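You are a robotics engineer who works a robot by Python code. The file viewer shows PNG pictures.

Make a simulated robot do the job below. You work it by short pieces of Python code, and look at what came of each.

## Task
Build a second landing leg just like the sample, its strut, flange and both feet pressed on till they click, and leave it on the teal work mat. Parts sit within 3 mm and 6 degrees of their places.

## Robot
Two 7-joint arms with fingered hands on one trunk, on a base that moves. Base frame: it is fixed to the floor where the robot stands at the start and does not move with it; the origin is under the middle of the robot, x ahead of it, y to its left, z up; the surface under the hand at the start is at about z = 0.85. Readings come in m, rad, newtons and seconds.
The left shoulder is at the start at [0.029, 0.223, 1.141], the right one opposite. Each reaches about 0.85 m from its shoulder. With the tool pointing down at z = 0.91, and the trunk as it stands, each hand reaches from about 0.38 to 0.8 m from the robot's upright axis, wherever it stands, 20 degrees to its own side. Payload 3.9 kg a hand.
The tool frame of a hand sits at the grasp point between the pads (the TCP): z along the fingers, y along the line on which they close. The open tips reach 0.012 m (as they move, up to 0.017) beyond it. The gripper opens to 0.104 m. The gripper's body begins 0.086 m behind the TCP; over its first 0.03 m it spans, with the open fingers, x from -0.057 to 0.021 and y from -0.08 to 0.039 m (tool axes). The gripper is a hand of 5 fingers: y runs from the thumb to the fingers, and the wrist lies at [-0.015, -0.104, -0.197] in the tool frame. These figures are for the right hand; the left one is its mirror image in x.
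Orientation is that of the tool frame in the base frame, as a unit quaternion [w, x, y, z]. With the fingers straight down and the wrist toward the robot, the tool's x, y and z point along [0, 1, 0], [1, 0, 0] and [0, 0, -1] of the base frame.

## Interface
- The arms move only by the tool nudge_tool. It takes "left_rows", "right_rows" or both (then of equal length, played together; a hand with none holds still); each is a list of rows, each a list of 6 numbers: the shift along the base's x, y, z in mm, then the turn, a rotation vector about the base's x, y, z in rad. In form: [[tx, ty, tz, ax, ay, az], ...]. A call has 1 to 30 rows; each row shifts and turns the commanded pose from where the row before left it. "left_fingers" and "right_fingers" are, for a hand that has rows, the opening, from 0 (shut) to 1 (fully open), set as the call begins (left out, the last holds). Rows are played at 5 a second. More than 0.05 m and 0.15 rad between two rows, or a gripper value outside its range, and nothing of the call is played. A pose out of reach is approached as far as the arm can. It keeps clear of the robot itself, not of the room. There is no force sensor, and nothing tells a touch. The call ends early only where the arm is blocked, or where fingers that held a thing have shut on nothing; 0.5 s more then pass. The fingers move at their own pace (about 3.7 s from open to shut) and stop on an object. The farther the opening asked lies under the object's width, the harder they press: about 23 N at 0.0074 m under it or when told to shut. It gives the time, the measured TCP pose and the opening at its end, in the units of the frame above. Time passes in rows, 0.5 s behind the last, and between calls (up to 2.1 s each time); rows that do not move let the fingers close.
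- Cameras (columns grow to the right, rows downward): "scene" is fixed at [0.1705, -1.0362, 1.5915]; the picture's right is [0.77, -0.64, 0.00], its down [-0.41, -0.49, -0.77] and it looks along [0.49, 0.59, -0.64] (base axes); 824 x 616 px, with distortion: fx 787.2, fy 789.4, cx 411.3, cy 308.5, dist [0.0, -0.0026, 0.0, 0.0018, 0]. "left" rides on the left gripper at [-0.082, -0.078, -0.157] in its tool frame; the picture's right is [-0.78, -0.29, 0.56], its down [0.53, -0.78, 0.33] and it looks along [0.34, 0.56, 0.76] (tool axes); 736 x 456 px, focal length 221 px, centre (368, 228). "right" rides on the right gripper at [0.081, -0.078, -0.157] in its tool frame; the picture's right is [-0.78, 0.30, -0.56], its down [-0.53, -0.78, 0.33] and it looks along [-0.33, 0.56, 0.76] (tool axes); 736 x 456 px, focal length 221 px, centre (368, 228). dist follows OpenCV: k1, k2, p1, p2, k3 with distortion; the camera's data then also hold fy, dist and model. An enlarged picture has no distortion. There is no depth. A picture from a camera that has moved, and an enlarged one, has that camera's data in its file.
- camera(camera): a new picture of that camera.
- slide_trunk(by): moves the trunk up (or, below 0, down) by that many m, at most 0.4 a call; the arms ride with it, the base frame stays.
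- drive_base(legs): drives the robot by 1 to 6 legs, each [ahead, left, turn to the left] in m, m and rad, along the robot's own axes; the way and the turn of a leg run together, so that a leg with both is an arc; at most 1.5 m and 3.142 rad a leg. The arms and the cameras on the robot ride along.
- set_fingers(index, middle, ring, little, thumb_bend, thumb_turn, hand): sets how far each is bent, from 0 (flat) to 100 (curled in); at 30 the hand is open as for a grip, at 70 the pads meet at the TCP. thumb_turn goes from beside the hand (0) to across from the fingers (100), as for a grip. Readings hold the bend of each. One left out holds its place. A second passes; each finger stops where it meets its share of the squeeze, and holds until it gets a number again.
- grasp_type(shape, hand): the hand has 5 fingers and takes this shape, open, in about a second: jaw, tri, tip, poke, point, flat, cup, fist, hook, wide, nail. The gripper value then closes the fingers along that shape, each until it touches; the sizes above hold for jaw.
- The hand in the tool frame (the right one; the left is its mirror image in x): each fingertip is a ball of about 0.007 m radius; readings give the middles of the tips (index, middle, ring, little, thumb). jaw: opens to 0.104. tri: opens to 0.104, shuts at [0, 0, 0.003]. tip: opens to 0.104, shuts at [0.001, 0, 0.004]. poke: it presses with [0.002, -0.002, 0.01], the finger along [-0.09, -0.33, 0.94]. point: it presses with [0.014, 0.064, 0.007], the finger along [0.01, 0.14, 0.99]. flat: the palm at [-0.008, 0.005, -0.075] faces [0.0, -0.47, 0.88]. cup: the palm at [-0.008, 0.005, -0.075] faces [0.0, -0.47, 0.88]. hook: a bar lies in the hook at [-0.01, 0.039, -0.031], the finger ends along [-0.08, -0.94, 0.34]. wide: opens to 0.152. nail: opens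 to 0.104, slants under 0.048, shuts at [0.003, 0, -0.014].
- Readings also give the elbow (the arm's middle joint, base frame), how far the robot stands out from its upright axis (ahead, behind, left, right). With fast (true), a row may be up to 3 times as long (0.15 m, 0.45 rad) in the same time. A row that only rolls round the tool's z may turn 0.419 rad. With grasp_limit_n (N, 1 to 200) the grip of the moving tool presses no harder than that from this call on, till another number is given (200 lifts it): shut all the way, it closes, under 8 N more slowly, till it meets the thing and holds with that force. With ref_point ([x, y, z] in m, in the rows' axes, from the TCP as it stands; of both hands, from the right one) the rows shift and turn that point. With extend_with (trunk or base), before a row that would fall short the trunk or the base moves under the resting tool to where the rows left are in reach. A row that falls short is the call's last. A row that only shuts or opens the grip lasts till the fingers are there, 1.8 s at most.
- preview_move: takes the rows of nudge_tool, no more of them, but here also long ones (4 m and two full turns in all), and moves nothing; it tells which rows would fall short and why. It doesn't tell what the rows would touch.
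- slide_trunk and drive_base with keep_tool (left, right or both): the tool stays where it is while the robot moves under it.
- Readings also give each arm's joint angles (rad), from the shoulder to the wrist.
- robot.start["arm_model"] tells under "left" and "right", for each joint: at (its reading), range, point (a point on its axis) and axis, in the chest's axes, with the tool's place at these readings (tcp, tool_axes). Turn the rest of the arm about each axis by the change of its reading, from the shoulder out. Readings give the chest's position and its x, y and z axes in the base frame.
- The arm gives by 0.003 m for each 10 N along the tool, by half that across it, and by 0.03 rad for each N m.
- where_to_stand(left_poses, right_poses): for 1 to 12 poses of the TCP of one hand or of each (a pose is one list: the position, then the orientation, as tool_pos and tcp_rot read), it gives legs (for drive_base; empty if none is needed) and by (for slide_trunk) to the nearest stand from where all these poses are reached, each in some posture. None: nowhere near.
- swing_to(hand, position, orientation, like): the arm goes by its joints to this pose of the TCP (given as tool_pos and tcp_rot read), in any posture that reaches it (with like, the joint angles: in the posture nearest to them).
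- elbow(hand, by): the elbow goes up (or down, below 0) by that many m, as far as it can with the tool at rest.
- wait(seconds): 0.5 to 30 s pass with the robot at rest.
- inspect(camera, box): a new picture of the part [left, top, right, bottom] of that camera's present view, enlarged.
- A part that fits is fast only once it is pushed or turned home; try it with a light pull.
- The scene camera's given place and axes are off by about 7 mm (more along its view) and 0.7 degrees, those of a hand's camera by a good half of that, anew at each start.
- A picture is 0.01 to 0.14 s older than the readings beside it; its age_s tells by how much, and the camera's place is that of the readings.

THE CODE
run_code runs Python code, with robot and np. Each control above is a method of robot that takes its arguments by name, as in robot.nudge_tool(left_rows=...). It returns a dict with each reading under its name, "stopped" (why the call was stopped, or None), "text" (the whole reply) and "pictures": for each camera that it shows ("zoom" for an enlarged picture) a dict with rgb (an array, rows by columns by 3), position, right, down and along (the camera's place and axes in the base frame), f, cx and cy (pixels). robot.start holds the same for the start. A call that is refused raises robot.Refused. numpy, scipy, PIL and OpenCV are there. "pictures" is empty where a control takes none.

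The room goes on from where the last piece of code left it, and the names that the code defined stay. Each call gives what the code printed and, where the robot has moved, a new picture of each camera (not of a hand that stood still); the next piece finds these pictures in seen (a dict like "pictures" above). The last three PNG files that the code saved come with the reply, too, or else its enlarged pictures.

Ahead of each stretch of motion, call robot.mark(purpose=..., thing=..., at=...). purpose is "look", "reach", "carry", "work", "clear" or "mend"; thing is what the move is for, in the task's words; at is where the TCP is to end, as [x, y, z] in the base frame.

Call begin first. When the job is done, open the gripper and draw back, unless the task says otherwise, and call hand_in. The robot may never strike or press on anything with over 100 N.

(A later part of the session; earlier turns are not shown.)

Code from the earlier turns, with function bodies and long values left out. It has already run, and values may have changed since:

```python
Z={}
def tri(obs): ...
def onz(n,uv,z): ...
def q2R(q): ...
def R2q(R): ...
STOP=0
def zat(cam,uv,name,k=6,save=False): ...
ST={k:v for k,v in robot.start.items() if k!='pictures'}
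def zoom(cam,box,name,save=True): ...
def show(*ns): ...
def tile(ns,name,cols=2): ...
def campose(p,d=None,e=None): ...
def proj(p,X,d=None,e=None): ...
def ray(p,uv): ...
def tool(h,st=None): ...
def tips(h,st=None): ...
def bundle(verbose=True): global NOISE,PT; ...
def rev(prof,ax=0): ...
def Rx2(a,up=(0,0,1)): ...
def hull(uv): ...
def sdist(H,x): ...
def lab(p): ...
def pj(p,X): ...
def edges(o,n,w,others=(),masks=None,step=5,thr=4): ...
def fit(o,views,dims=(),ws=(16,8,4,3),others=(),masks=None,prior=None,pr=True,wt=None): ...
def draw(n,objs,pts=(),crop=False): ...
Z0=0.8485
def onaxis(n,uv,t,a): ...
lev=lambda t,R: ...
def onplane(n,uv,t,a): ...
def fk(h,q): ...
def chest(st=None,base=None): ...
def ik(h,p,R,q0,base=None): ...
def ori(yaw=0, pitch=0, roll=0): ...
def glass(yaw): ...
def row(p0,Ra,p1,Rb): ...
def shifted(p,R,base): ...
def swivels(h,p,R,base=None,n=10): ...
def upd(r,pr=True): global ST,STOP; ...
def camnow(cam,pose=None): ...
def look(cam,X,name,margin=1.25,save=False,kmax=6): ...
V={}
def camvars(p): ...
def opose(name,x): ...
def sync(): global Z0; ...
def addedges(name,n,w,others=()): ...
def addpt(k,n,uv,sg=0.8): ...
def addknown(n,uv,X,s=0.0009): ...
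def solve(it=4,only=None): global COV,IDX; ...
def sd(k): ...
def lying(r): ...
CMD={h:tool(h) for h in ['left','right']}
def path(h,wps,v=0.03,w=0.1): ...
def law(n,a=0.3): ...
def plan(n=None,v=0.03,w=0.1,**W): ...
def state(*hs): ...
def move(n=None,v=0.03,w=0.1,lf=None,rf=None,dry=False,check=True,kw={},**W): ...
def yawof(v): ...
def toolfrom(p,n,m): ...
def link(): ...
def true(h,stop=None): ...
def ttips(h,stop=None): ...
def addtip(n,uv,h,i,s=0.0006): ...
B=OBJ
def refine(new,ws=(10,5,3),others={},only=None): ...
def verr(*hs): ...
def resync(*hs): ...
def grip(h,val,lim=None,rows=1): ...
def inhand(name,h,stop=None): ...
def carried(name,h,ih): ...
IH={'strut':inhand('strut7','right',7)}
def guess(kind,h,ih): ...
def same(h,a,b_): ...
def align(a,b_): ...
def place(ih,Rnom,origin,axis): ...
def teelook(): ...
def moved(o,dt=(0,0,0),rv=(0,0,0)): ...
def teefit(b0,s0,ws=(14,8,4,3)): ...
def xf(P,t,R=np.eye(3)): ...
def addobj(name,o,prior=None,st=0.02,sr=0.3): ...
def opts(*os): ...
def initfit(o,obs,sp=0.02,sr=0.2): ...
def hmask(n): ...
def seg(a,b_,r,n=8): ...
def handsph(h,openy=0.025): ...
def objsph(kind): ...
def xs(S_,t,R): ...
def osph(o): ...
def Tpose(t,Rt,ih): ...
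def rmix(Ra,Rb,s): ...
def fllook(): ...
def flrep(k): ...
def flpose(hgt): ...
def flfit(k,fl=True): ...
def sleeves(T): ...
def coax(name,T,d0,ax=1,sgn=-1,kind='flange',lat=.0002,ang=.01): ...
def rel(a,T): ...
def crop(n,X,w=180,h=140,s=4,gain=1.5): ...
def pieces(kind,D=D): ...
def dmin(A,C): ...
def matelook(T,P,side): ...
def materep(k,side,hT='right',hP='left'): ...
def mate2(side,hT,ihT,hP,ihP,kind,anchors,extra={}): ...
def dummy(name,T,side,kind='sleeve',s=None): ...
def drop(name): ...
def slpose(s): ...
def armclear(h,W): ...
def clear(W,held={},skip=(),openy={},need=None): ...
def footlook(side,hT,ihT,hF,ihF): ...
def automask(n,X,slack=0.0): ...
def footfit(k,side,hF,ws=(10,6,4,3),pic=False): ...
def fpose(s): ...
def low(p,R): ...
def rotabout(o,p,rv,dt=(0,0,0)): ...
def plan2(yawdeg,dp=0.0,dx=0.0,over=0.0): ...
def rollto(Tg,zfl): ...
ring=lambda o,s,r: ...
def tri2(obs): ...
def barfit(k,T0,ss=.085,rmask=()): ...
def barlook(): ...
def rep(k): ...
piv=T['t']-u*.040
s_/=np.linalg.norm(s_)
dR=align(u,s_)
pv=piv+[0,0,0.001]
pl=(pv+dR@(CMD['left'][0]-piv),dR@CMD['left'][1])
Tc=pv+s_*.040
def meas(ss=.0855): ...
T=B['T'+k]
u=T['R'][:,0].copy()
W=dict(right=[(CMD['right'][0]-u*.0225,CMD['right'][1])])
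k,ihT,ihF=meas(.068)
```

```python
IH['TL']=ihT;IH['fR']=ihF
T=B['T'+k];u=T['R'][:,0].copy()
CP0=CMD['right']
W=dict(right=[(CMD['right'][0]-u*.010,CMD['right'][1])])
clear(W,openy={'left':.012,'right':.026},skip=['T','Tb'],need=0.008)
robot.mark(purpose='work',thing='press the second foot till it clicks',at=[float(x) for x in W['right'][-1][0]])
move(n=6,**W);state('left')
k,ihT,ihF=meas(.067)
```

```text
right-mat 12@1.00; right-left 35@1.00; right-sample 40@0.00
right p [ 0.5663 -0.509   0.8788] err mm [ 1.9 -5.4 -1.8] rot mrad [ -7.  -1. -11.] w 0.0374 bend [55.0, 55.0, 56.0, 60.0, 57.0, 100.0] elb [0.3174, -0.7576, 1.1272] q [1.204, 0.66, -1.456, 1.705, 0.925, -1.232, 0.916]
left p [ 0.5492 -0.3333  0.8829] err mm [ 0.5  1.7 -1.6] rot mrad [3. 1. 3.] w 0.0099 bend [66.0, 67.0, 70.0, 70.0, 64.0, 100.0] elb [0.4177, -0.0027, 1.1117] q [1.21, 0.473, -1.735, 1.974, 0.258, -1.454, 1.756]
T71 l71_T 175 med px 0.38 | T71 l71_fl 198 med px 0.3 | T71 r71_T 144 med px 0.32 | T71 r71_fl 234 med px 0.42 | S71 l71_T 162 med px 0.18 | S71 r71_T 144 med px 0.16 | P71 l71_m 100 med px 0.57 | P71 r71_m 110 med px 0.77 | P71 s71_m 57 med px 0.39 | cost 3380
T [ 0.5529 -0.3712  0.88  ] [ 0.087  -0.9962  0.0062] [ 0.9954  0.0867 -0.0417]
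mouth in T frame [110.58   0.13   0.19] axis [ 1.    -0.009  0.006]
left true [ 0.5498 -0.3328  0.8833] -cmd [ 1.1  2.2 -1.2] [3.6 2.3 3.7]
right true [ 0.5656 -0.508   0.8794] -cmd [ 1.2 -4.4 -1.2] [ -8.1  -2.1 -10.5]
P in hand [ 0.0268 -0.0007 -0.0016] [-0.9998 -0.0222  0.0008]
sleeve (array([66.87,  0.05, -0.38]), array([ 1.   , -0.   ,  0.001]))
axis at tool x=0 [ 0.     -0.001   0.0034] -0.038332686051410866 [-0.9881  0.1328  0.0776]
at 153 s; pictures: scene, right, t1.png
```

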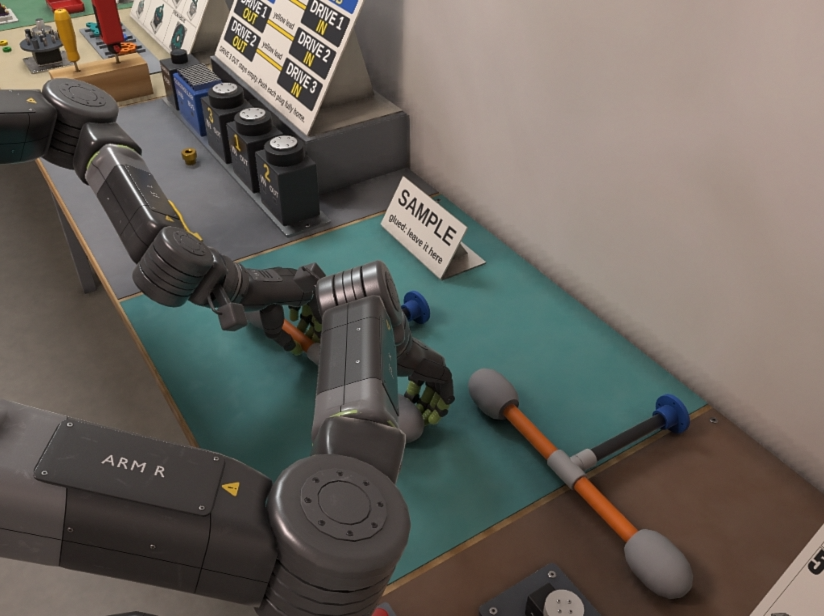

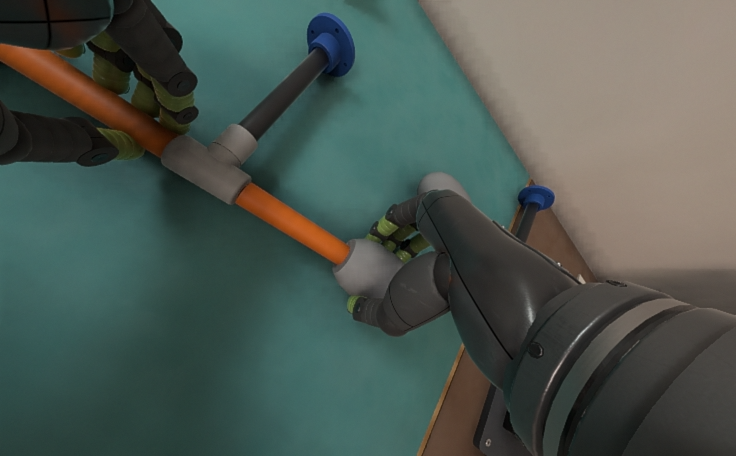

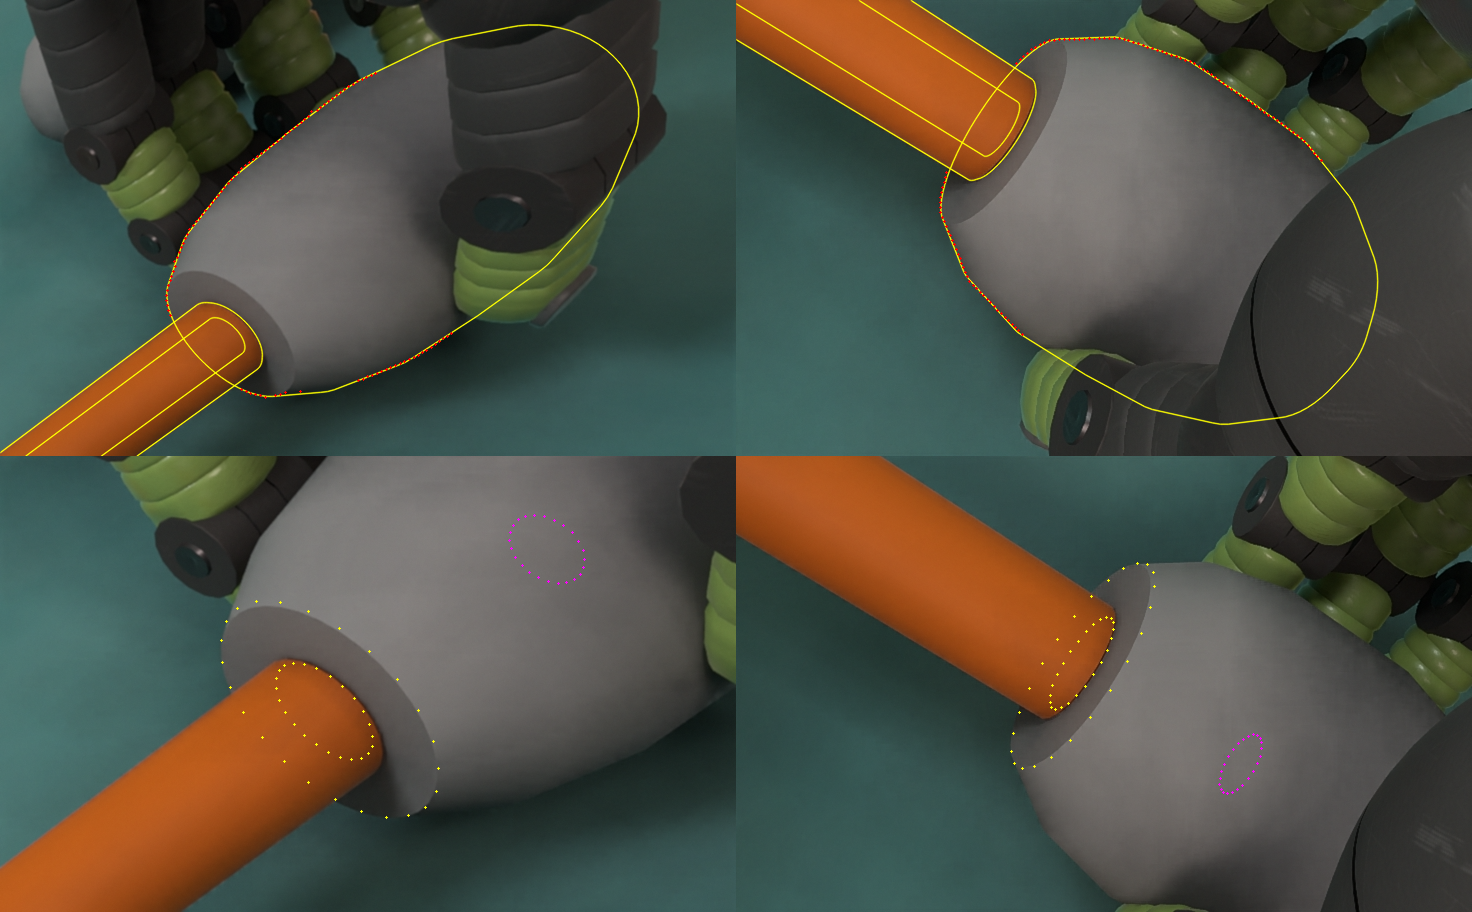

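```python
IH['TL']=ihT;IH['fR']=ihF
T=B['T'+k];u=T['R'][:,0].copy()
def leftlook(k):
    T=B['T'+k];dummy('dF','T'+k,-1,kind='foot',s=.1106);dummy('dO','T'+k,-1,s=.0665)
    look('left',opts(B['dF']),'l'+k+'_lf',1.3);look('right',np.array(ring(T,-.035,.014)+ring(T,.03,.014)),'r'+k+'_gap',1.1)
    return [draw('l'+k+'_lf',[B['dF']]),Z['r'+k+'_gap']['rgb']]
im0=leftlook(k)
W=dict(right=[(CMD['right'][0]+u*.014,CMD['right'][1])])
robot.mark(purpose='work',thing='light pull on the feet',at=[float(x) for x in W['right'][-1][0]])
move(n=6,**W);state('left')
k,ihT,ihF=meas(.067)
tile(im0+leftlook(k),'t2')
```

```text
right p [ 0.5668 -0.5159  0.8808] err mm [1.2 1.7 0.1] rot mrad [ 1. -2. -1.] w 0.0377 bend [55.0, 55.0, 57.0, 60.0, 55.0, 100.0] elb [0.3131, -0.7692, 1.1288] q [1.203, 0.681, -1.449, 1.705, 0.941, -1.215, 0.883]
left p [ 0.5506 -0.337   0.8852] err mm [ 1.9 -2.   0.7] rot mrad [ 1.  1. -4.] w 0.0099 bend [66.0, 67.0, 70.0, 70.0, 64.0, 100.0] elb [0.4147, -0.0041, 1.1101] q [1.21, 0.466, -1.733, 1.972, 0.257, -1.45, 1.756]
T72 l72_T 175 med px 0.33 | T72 l72_fl 206 med px 0.33 | T72 r72_T 145 med px 0.36 | T72 r72_fl 239 med px 0.42 | S72 l72_T 162 med px 0.21 | S72 r72_T 143 med px 0.16 | P72 l72_m 105 med px 0.42 | P72 r72_m 108 med px 0.68 | P72 s72_m 49 med px 0.29 | cost 3474
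T [ 0.553  -0.3773  0.8815] [ 0.0893 -0.996   0.0068] [ 0.9949  0.0889 -0.0466]
mouth in T frame [110.61   0.04   0.21] axis [ 1.    -0.008  0.007]
left true [ 0.5496 -0.3366  0.8848] -cmd [ 0.9 -1.6  0.2] [ 0.7  2.3 -3.7]
right true [ 0.5661 -0.5159  0.8813] -cmd [0.4 1.7 0.6] [ 0.1 -1.6 -0.6]
P in hand [ 0.0285 -0.0002 -0.0012] [-0.9995 -0.0302 -0.0074]
sleeve (array([66.89, -0.01, -0.34]), array([ 1.   , -0.001,  0.001]))
axis at tool x=0 [ 0.     -0.0009  0.0034] -0.040733304947177564 [-0.9865  0.1417  0.0818]
at 155 s; pictures: scene, right, left, t1.png, t2.png
```

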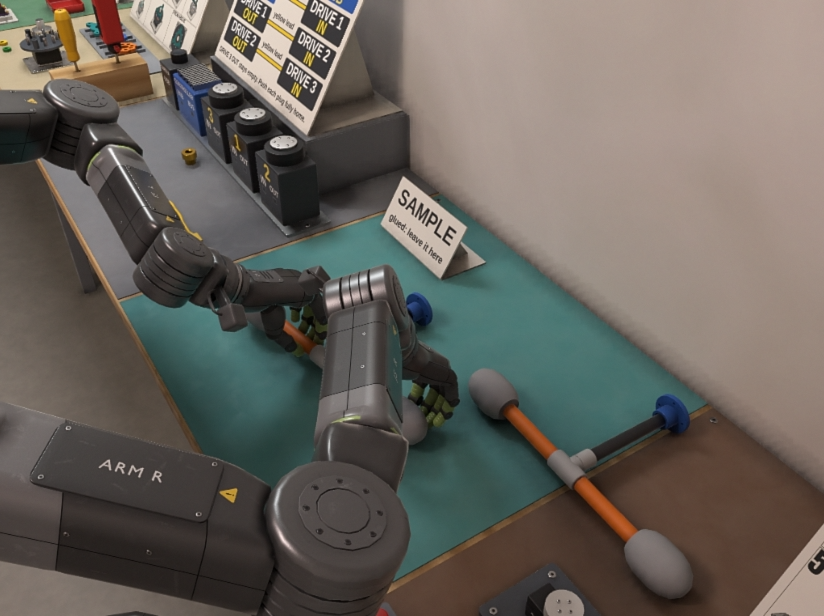

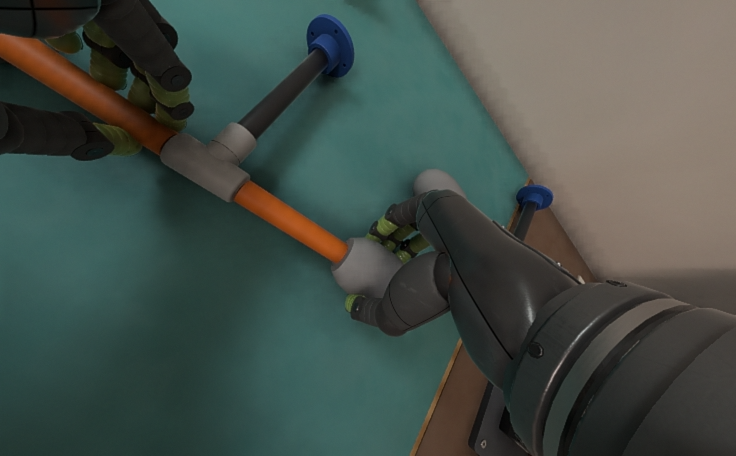

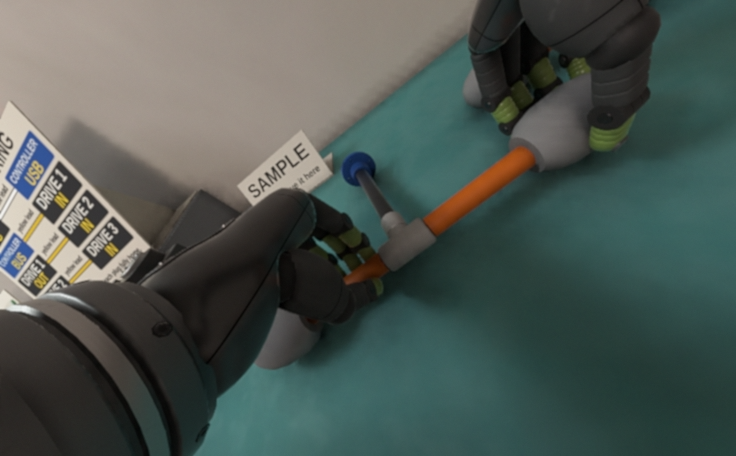

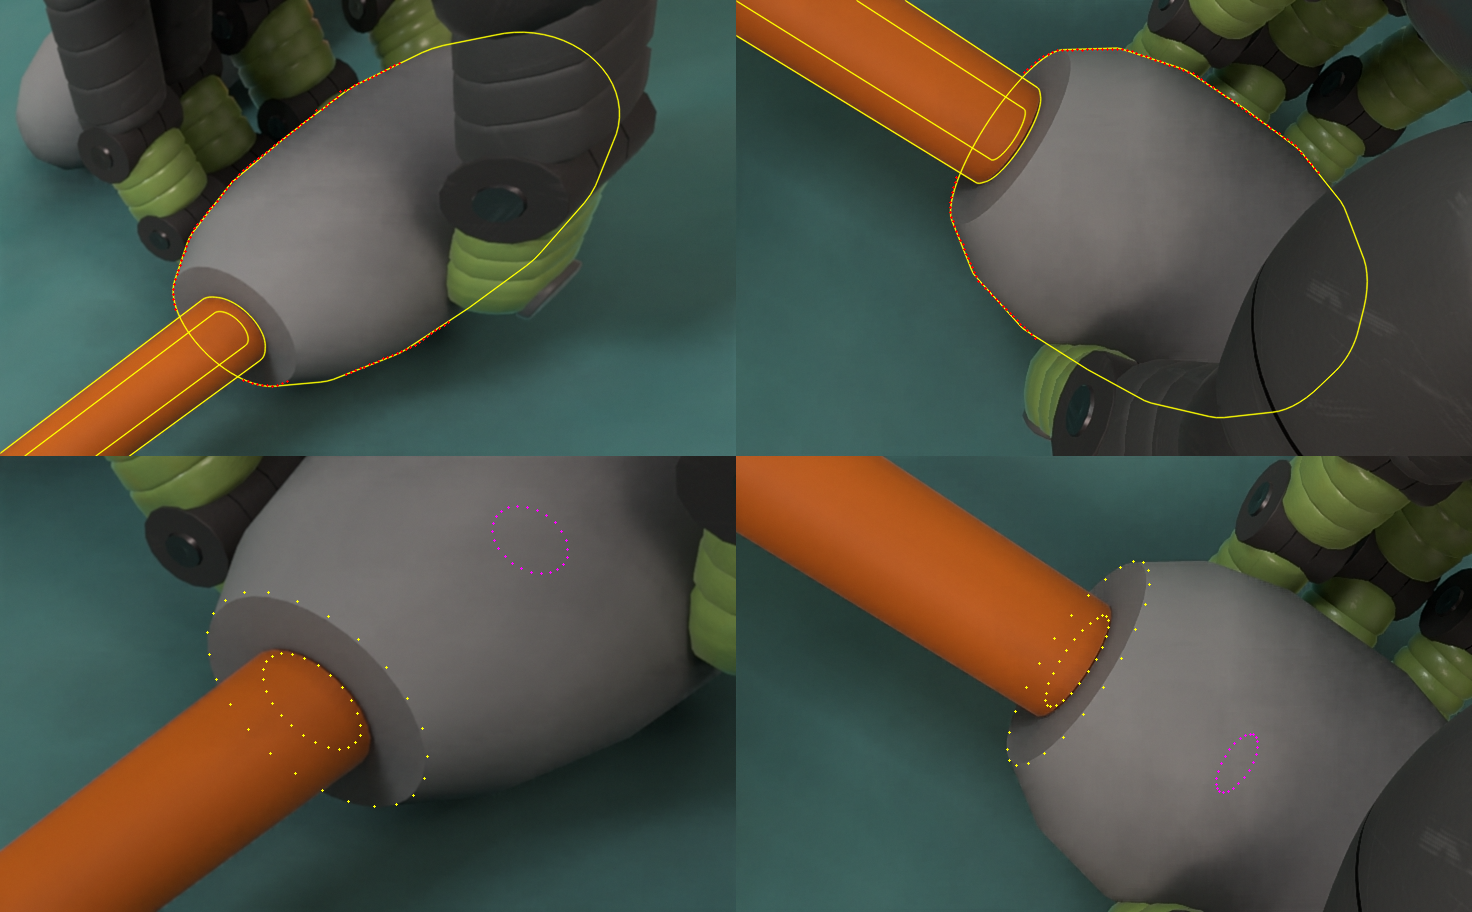

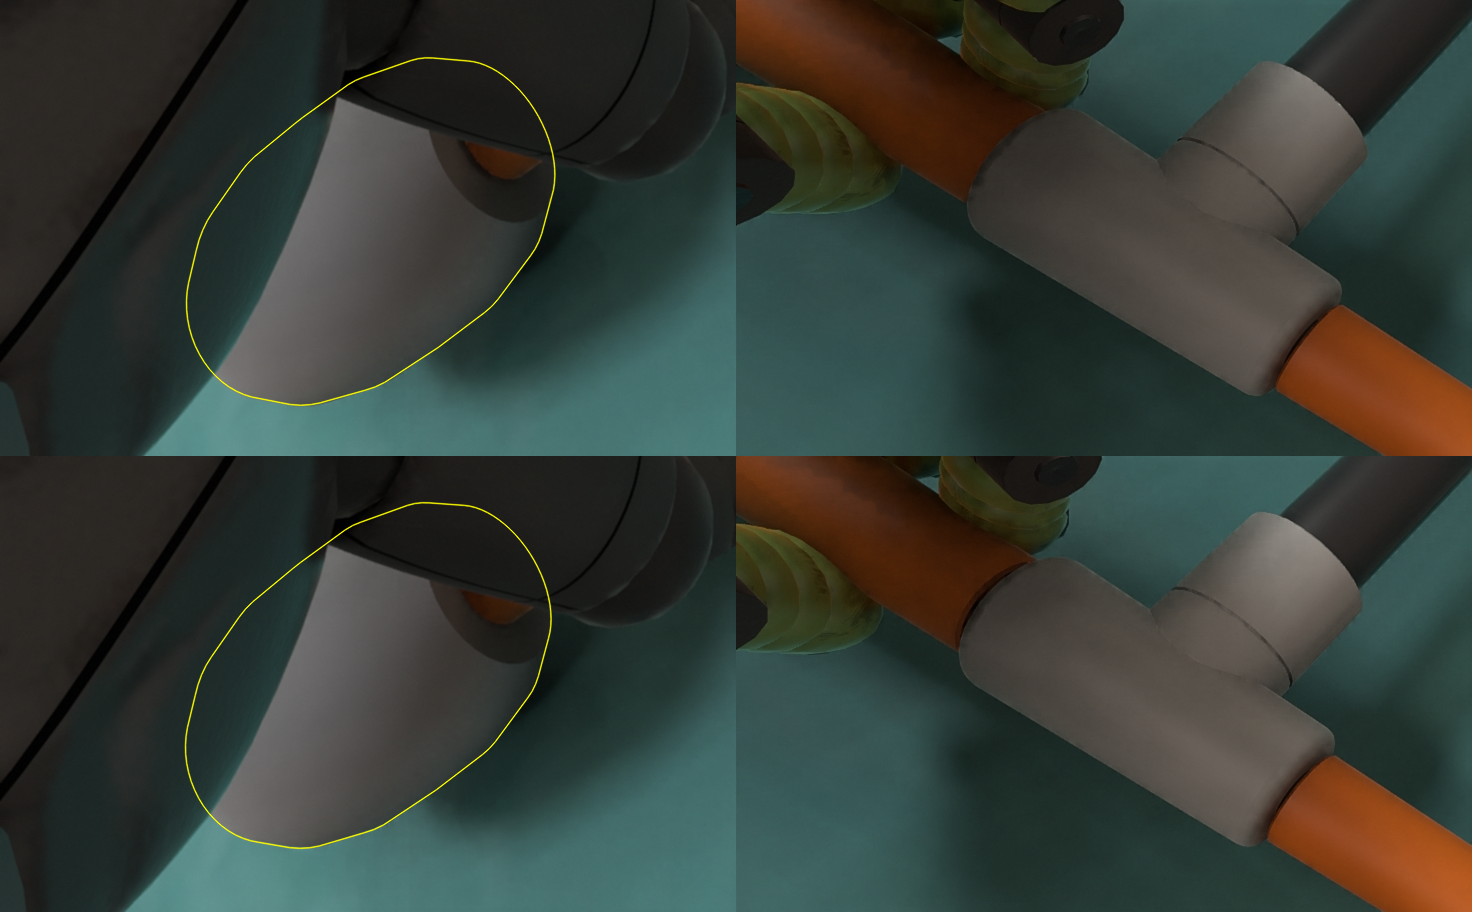

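```python
IH['TL']=ihT;IH['fR']=ihF
T=B['T'+k];u=T['R'][:,0].copy()
t_,R_=true('right');print('tips z',[(t_+R_@np.array(x))[2].round(4) for x in ST['right_fingertips']],ST['right_fingertips'])
W=dict(left=[(CMD['left'][0]+[0,0,-0.0068],CMD['left'][1])],right=[(CMD['right'][0]-u*.0042+[0,0,-0.0068],CMD['right'][1])])
clear(W,openy={'left':.02,'right':.036},skip=['T','Tb'])
C0=dict(CMD);CMD['left']=W['left'][0];CMD['right']=W['right'][0]
pl_,Rl_=CMD['left'];pr_,Rr_=CMD['right']
WU=dict(left=[(pl_+[-0.004,0.003,0.03],Rl_),(pl_+[-0.03,0.06,0.095],rmix(Rl_,ori(0,8),.5)),(np.array([0.49,-0.17,1.01]),ori(0,8))],
        right=[(pr_+[0.002,-0.002,0.032],Rr_),(pr_+[-0.02,-0.03,0.10],rmix(Rr_,ori(-10,0),.5)),(np.array([0.47,-0.60,1.01]),ori(-15,0))])
clear(WU,openy={'left':.022,'right':.038},skip=['T','Tb'])
CMD.update(C0)
```

```text
tips z [np.float64(0.871), np.float64(0.8708), np.float64(0.8756), np.float64(0.8877), np.float64(0.8851)] [[0.006, 0.027, 0.0043], [-0.0108, 0.0269, 0.0045], [-0.028, 0.025, 0.0], [-0.0433, 0.0226, -0.0118], [0.0012, -0.0293, 0.0028]]
right-mat 3@1.00; left-mat 11@1.00; right-sample 29@1.00; left-right 38@1.00; right-left 38@1.00
right-mat 3@0.00; left-mat 11@0.00; right-sample 27@0.00; left-right 38@0.00; right-left 38@0.00
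at 155 s; pictures: none, as the robot has not moved
```

```python
W=dict(left=[(CMD['left'][0]+[0,0,-0.0073],CMD['left'][1])],right=[(CMD['right'][0]-u*.0042+[0,0,-0.0073],CMD['right'][1])])
robot.mark(purpose='carry',thing='landing leg onto the teal work mat',at=[float(x) for x in W['right'][-1][0]])
move(n=3,**W)
robot.mark(purpose='clear',thing='landing leg',at=[0.47,-0.60,1.01])
upd(robot.nudge_tool(left_rows=[[0]*6],right_rows=[[0]*6],left_fingers=0.30,right_fingers=0.60));state()
print(ST['left_fingertips'],ST['right_fingertips'])
assert ST['left_gripper_width']>0.026 and ST['right_gripper_width']>0.056
move(**WU)
```

```text
left p [ 0.5483 -0.3371  0.8768] err mm [-0.4 -2.1 -0.4] rot mrad [ 2.  3. -1.] w 0.0099 bend [66.0, 67.0, 70.0, 70.0, 64.0, 100.0] elb [0.4137, -0.0033, 1.106] q [1.194, 0.463, -1.74, 1.958, 0.241, -1.442, 1.761]
right p [ 0.5653 -0.5136  0.8738] err mm [ 0.1 -0.2  0.5] rot mrad [-3. -6. -5.] w 0.0374 bend [55.0, 56.0, 57.0, 60.0, 55.0, 100.0] elb [0.3108, -0.7623, 1.1255] q [1.189, 0.672, -1.454, 1.7, 0.916, -1.204, 0.897]
left p [ 0.5482 -0.337   0.8767] err mm [-0.5 -2.  -0.5] rot mrad [-0. -0. -4.] w 0.03 bend [58.0, 58.0, 58.0, 58.0, 59.0, 100.0] elb [0.4137, -0.0033, 1.106] q [1.194, 0.464, -1.74, 1.96, 0.241, -1.442, 1.761]
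right p [ 0.5662 -0.5138  0.8734] err mm [ 1.  -0.4  0.1] rot mrad [-2. -5. -5.] w 0.0612 bend [46.0, 46.0, 46.0, 46.0, 47.0, 99.0] elb [0.311, -0.7609, 1.1251] q [1.19, 0.668, -1.454, 1.695, 0.922, -1.208, 0.895]
[[-0.0064, 0.0238, 0.0038], [0.0115, 0.0224, 0.0037], [0.0277, 0.0227, -0.0002], [0.0428, 0.0254, -0.0125], [-0.0003, -0.024, 0.0016]] [[0.0061, 0.0383, 0.004], [-0.0113, 0.0388, 0.0045], [-0.0275, 0.0376, -0.0003], [-0.0432, 0.041, -0.0128], [0.0005, -0.0391, 0.0034]]
left p [ 0.4897 -0.1731  1.009 ] err mm [-0.3 -3.1 -1. ] rot mrad [-4. -3. -6.] w 0.0305 bend [58.0, 58.0, 58.0, 58.0, 58.0, 100.0] elb [0.3308, 0.1457, 1.1999] q [1.443, 1.033, -1.569, 2.489, 0.644, -1.539, 1.566]
right p [ 0.4701 -0.5995  1.0102] err mm [0.1 0.5 0.2] rot mrad [-6.  1. -2.] w 0.0617 bend [46.0, 46.0, 46.0, 46.0, 47.0, 99.0] elb [0.2146, -0.8501, 1.1808] q [1.309, 1.103, -1.325, 2.335, 0.848, -1.531, 1.363]
at 161 s; pictures: scene, right, left
```

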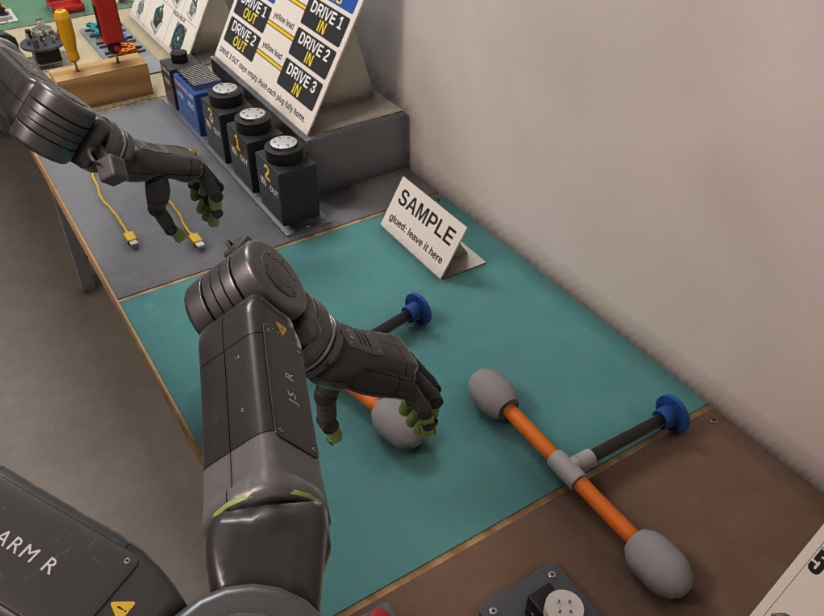

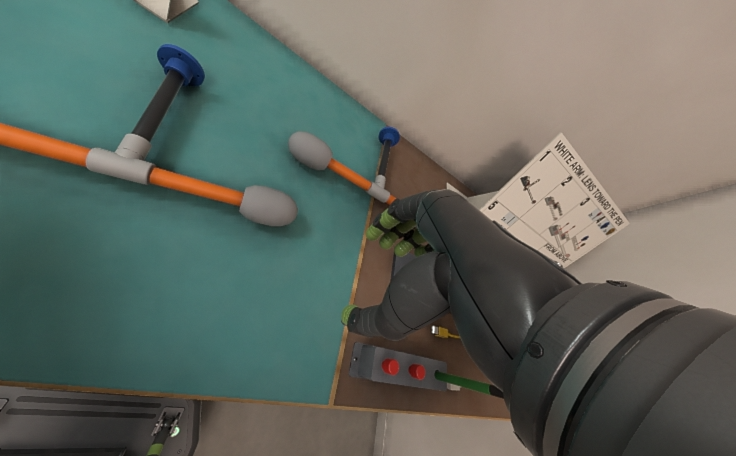

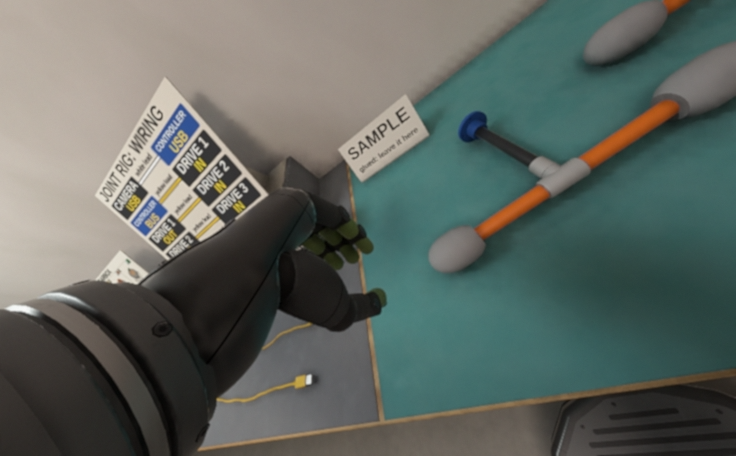

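```python
k=str(STOP);T0=rollto(moved(B['T72'],(0,0.001,-0.0075)),0.874);B['tmp']=T0
dummy('fa','tmp',-1,kind='foot',s=.1106);dummy('fb','tmp',1,kind='foot',s=.1106)
for c in ['left','right']:
    look(c,xf(np.array([[.11,0,0],[-.11,0,0],[0,.05,0]]),T0['t'],T0['R']),c[0]+k+'_T',1.15)
for c in ['left','right','scene']:
    look(c,xf(np.array([[.03,.17,0],[-.03,.17,0],[0,.17,.03],[0,.17,-.03],[0,.10,0]]),T0['t'],T0['R']),c[0]+k+'_fl',1.2)
look('left',opts(B['fa']),'l'+k+'_fa',1.4);look('left',opts(B['fb']),'l'+k+'_fb',1.4);look('right',opts(B['fb']),'r'+k+'_fb',1.4)
link();solve(2)
addobj('T'+k,T0);sync()
coax('S'+k,'T'+k,.0668,ax=0,sgn=1,kind='sleeve',lat=.0007,ang=.004);coax('SL'+k,'T'+k,-.0668,ax=0,sgn=-1,kind='sleeve',lat=.0007,ang=.004)
coax('P'+k,'T'+k,.1106,ax=0,sgn=1,kind='foot',lat=.0004,ang=.015);coax('PL'+k,'T'+k,-.1106,ax=0,sgn=-1,kind='foot',lat=.0002,ang=.015);sync()
new={'T'+k:[c+k+e for c in 'lr' for e in ['_T','_fl']],'S'+k:[c+k+'_T' for c in 'lr'],'SL'+k:[c+k+'_T' for c in 'lr'],'P'+k:[c+k+'_fb' for c in 'lr'],'PL'+k:['l'+k+'_fa']}
oth={'T'+k:['S'+k,'SL'+k,'P'+k,'PL'+k],'S'+k:['P'+k],'SL'+k:['PL'+k],'P'+k:['S'+k],'PL'+k:['SL'+k]}
for w in (16,12,8,5):
    for a in new:
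        for n in new[a]: addedges(a,n,w,oth[a])
    solve(3,only=[q for q in V if (q[0]=='o' and q[1] in new) or (q[0]=='n' and q[2]==int(k))])
refine(new,(3,),oth)
print(B['T'+k]['t'],B['T'+k]['R'].T)
for a in ['S','SL','P','PL']: print(a,rel(a+k,'T'+k))
os_=[B[a+k] for a in ['T','S','SL','P','PL']]
tile([draw(n%k,os_) for n in ['l%s_T','r%s_T','l%s_fa','r%s_fb','l%s_fl','r%s_fl']],'t1')
tile([robot.start['pictures']['scene']['rgb'],seen['scene']['rgb']],'t2')
```

```text
T75 l75_T 181 med px 0.42 | T75 l75_fl 225 med px 0.89 | T75 r75_T 154 med px 0.33 | T75 r75_fl 217 med px 0.33 | S75 l75_T 111 med px 0.08 | S75 r75_T 105 med px 0.05 | SL75 l75_T 106 med px 0.08 | SL75 r75_T 96 med px 0.07 | P75 l75_fb 137 med px 0.41 | P75 r75_fb 174 med px 0.45 | PL75 l75_fa 174 med px 0.43 | cost 3581
[ 0.5528 -0.3762  0.873 ] [[ 0.087  -0.9962  0.0045]
 [ 0.9962  0.087  -0.0036]
 [ 0.0032  0.0048  1.    ]]
S (array([66.94, -0.24, -0.06]), array([ 1.   , -0.001, -0.   ]))
SL (array([-65.86,  -0.12,  -0.09]), array([-1.   ,  0.003,  0.002]))
P (array([110.56,  -0.16,   0.27]), array([ 1.   ,  0.002, -0.006]))
PL (array([-110.49,   -0.03,   -0.01]), array([-1.   , -0.007,  0.011]))
at 161 s; pictures: t1.png, t2.png
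```

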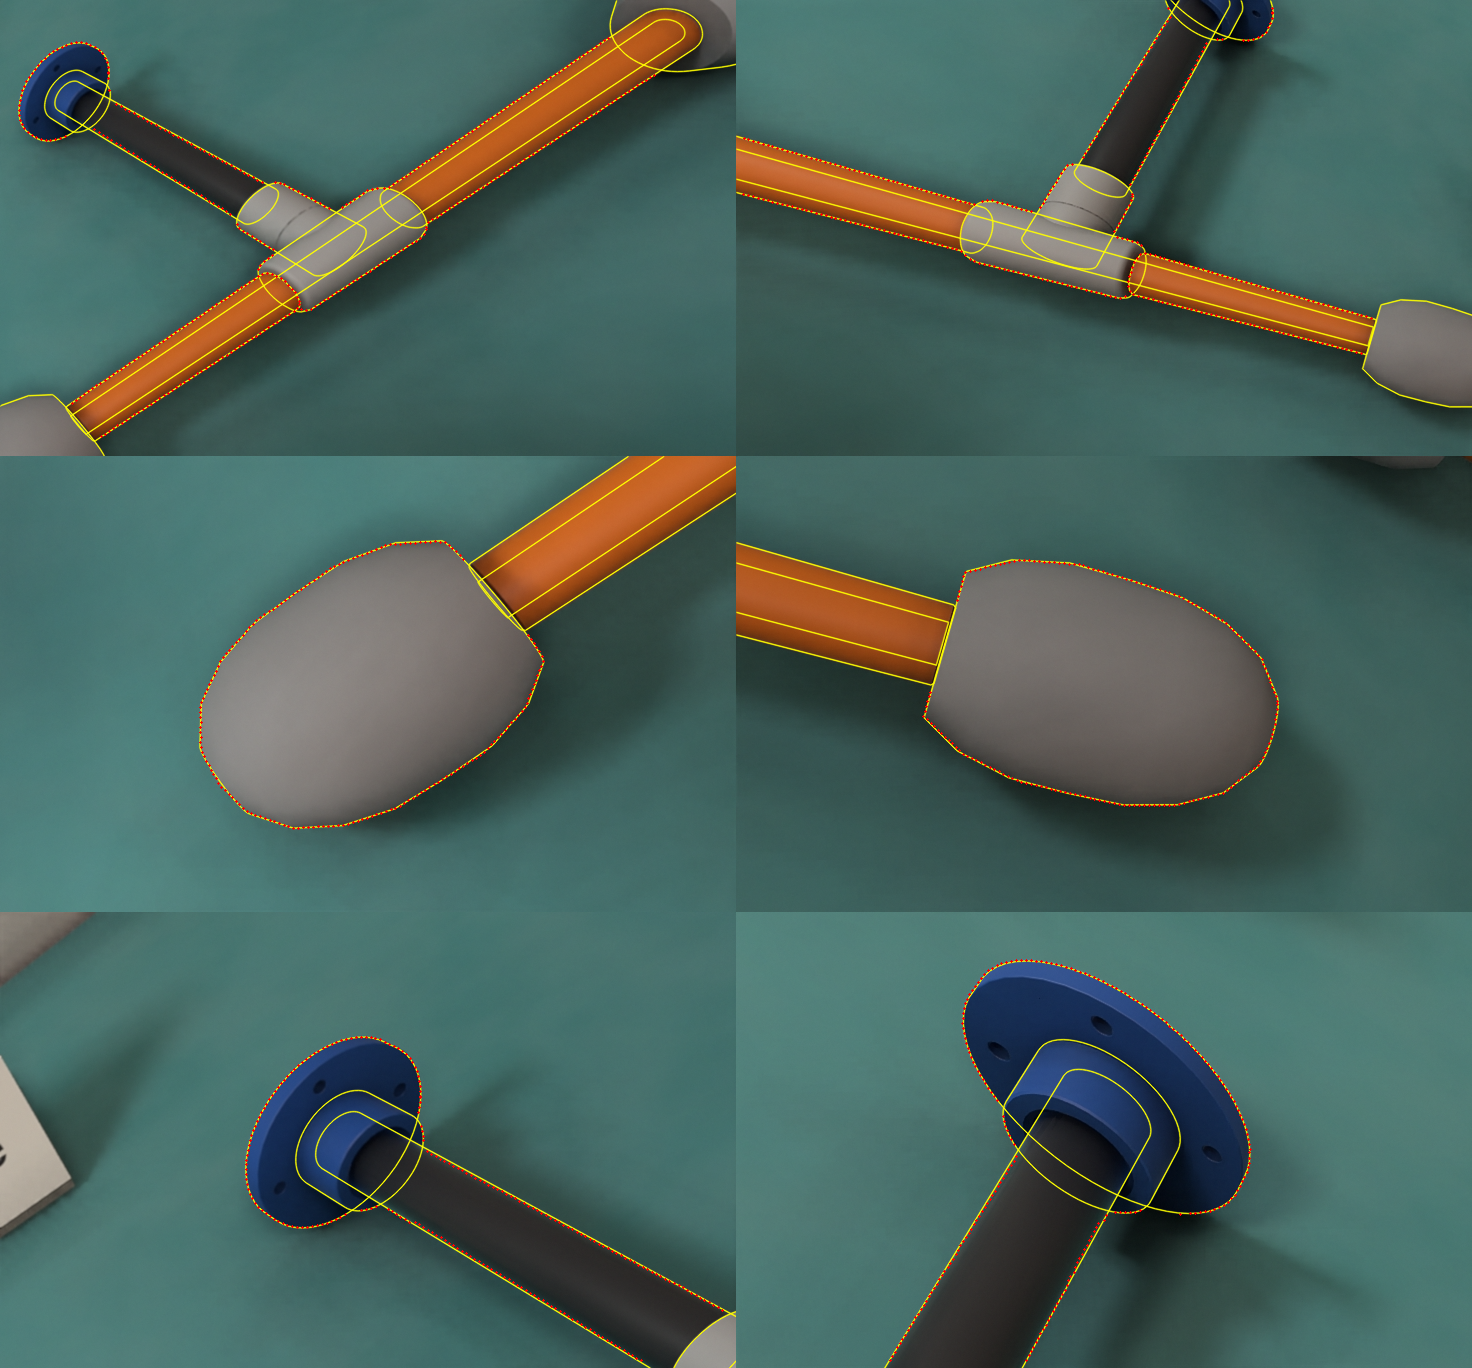

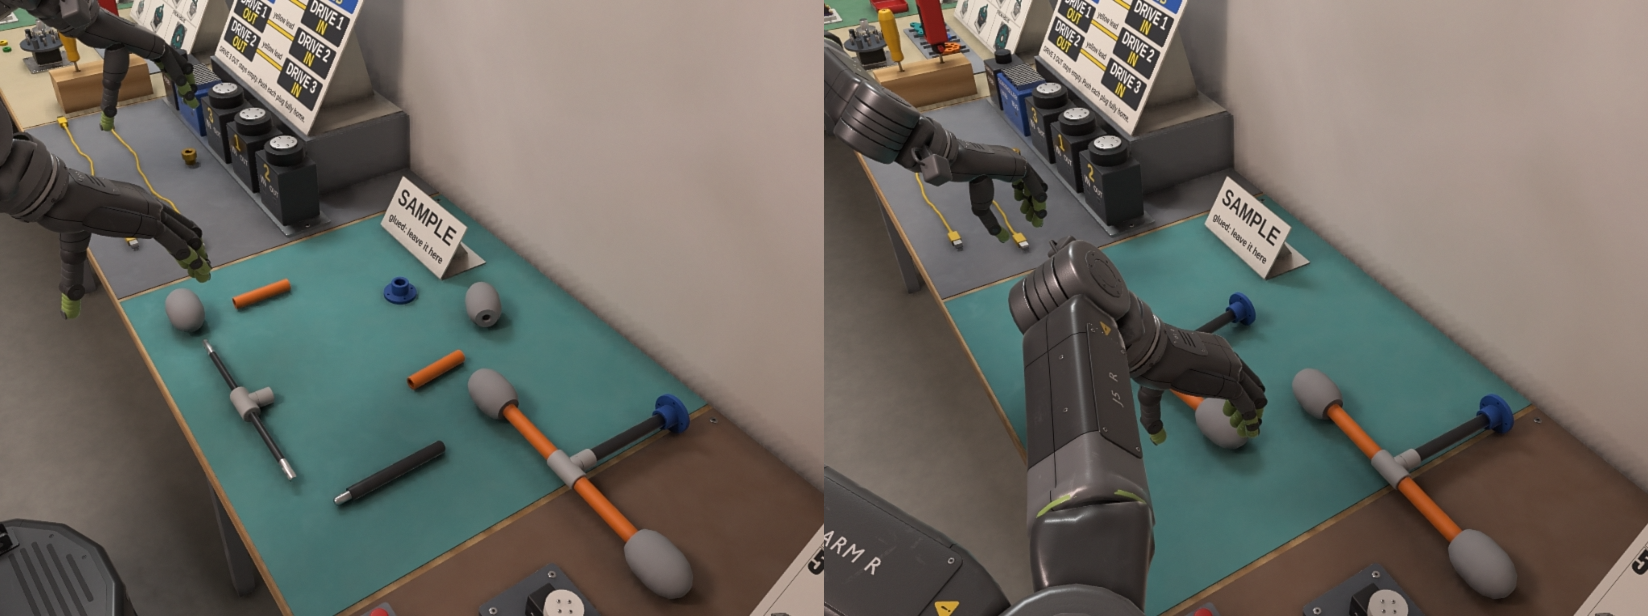

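Request:
hand_in()

```text
Handed in.
```

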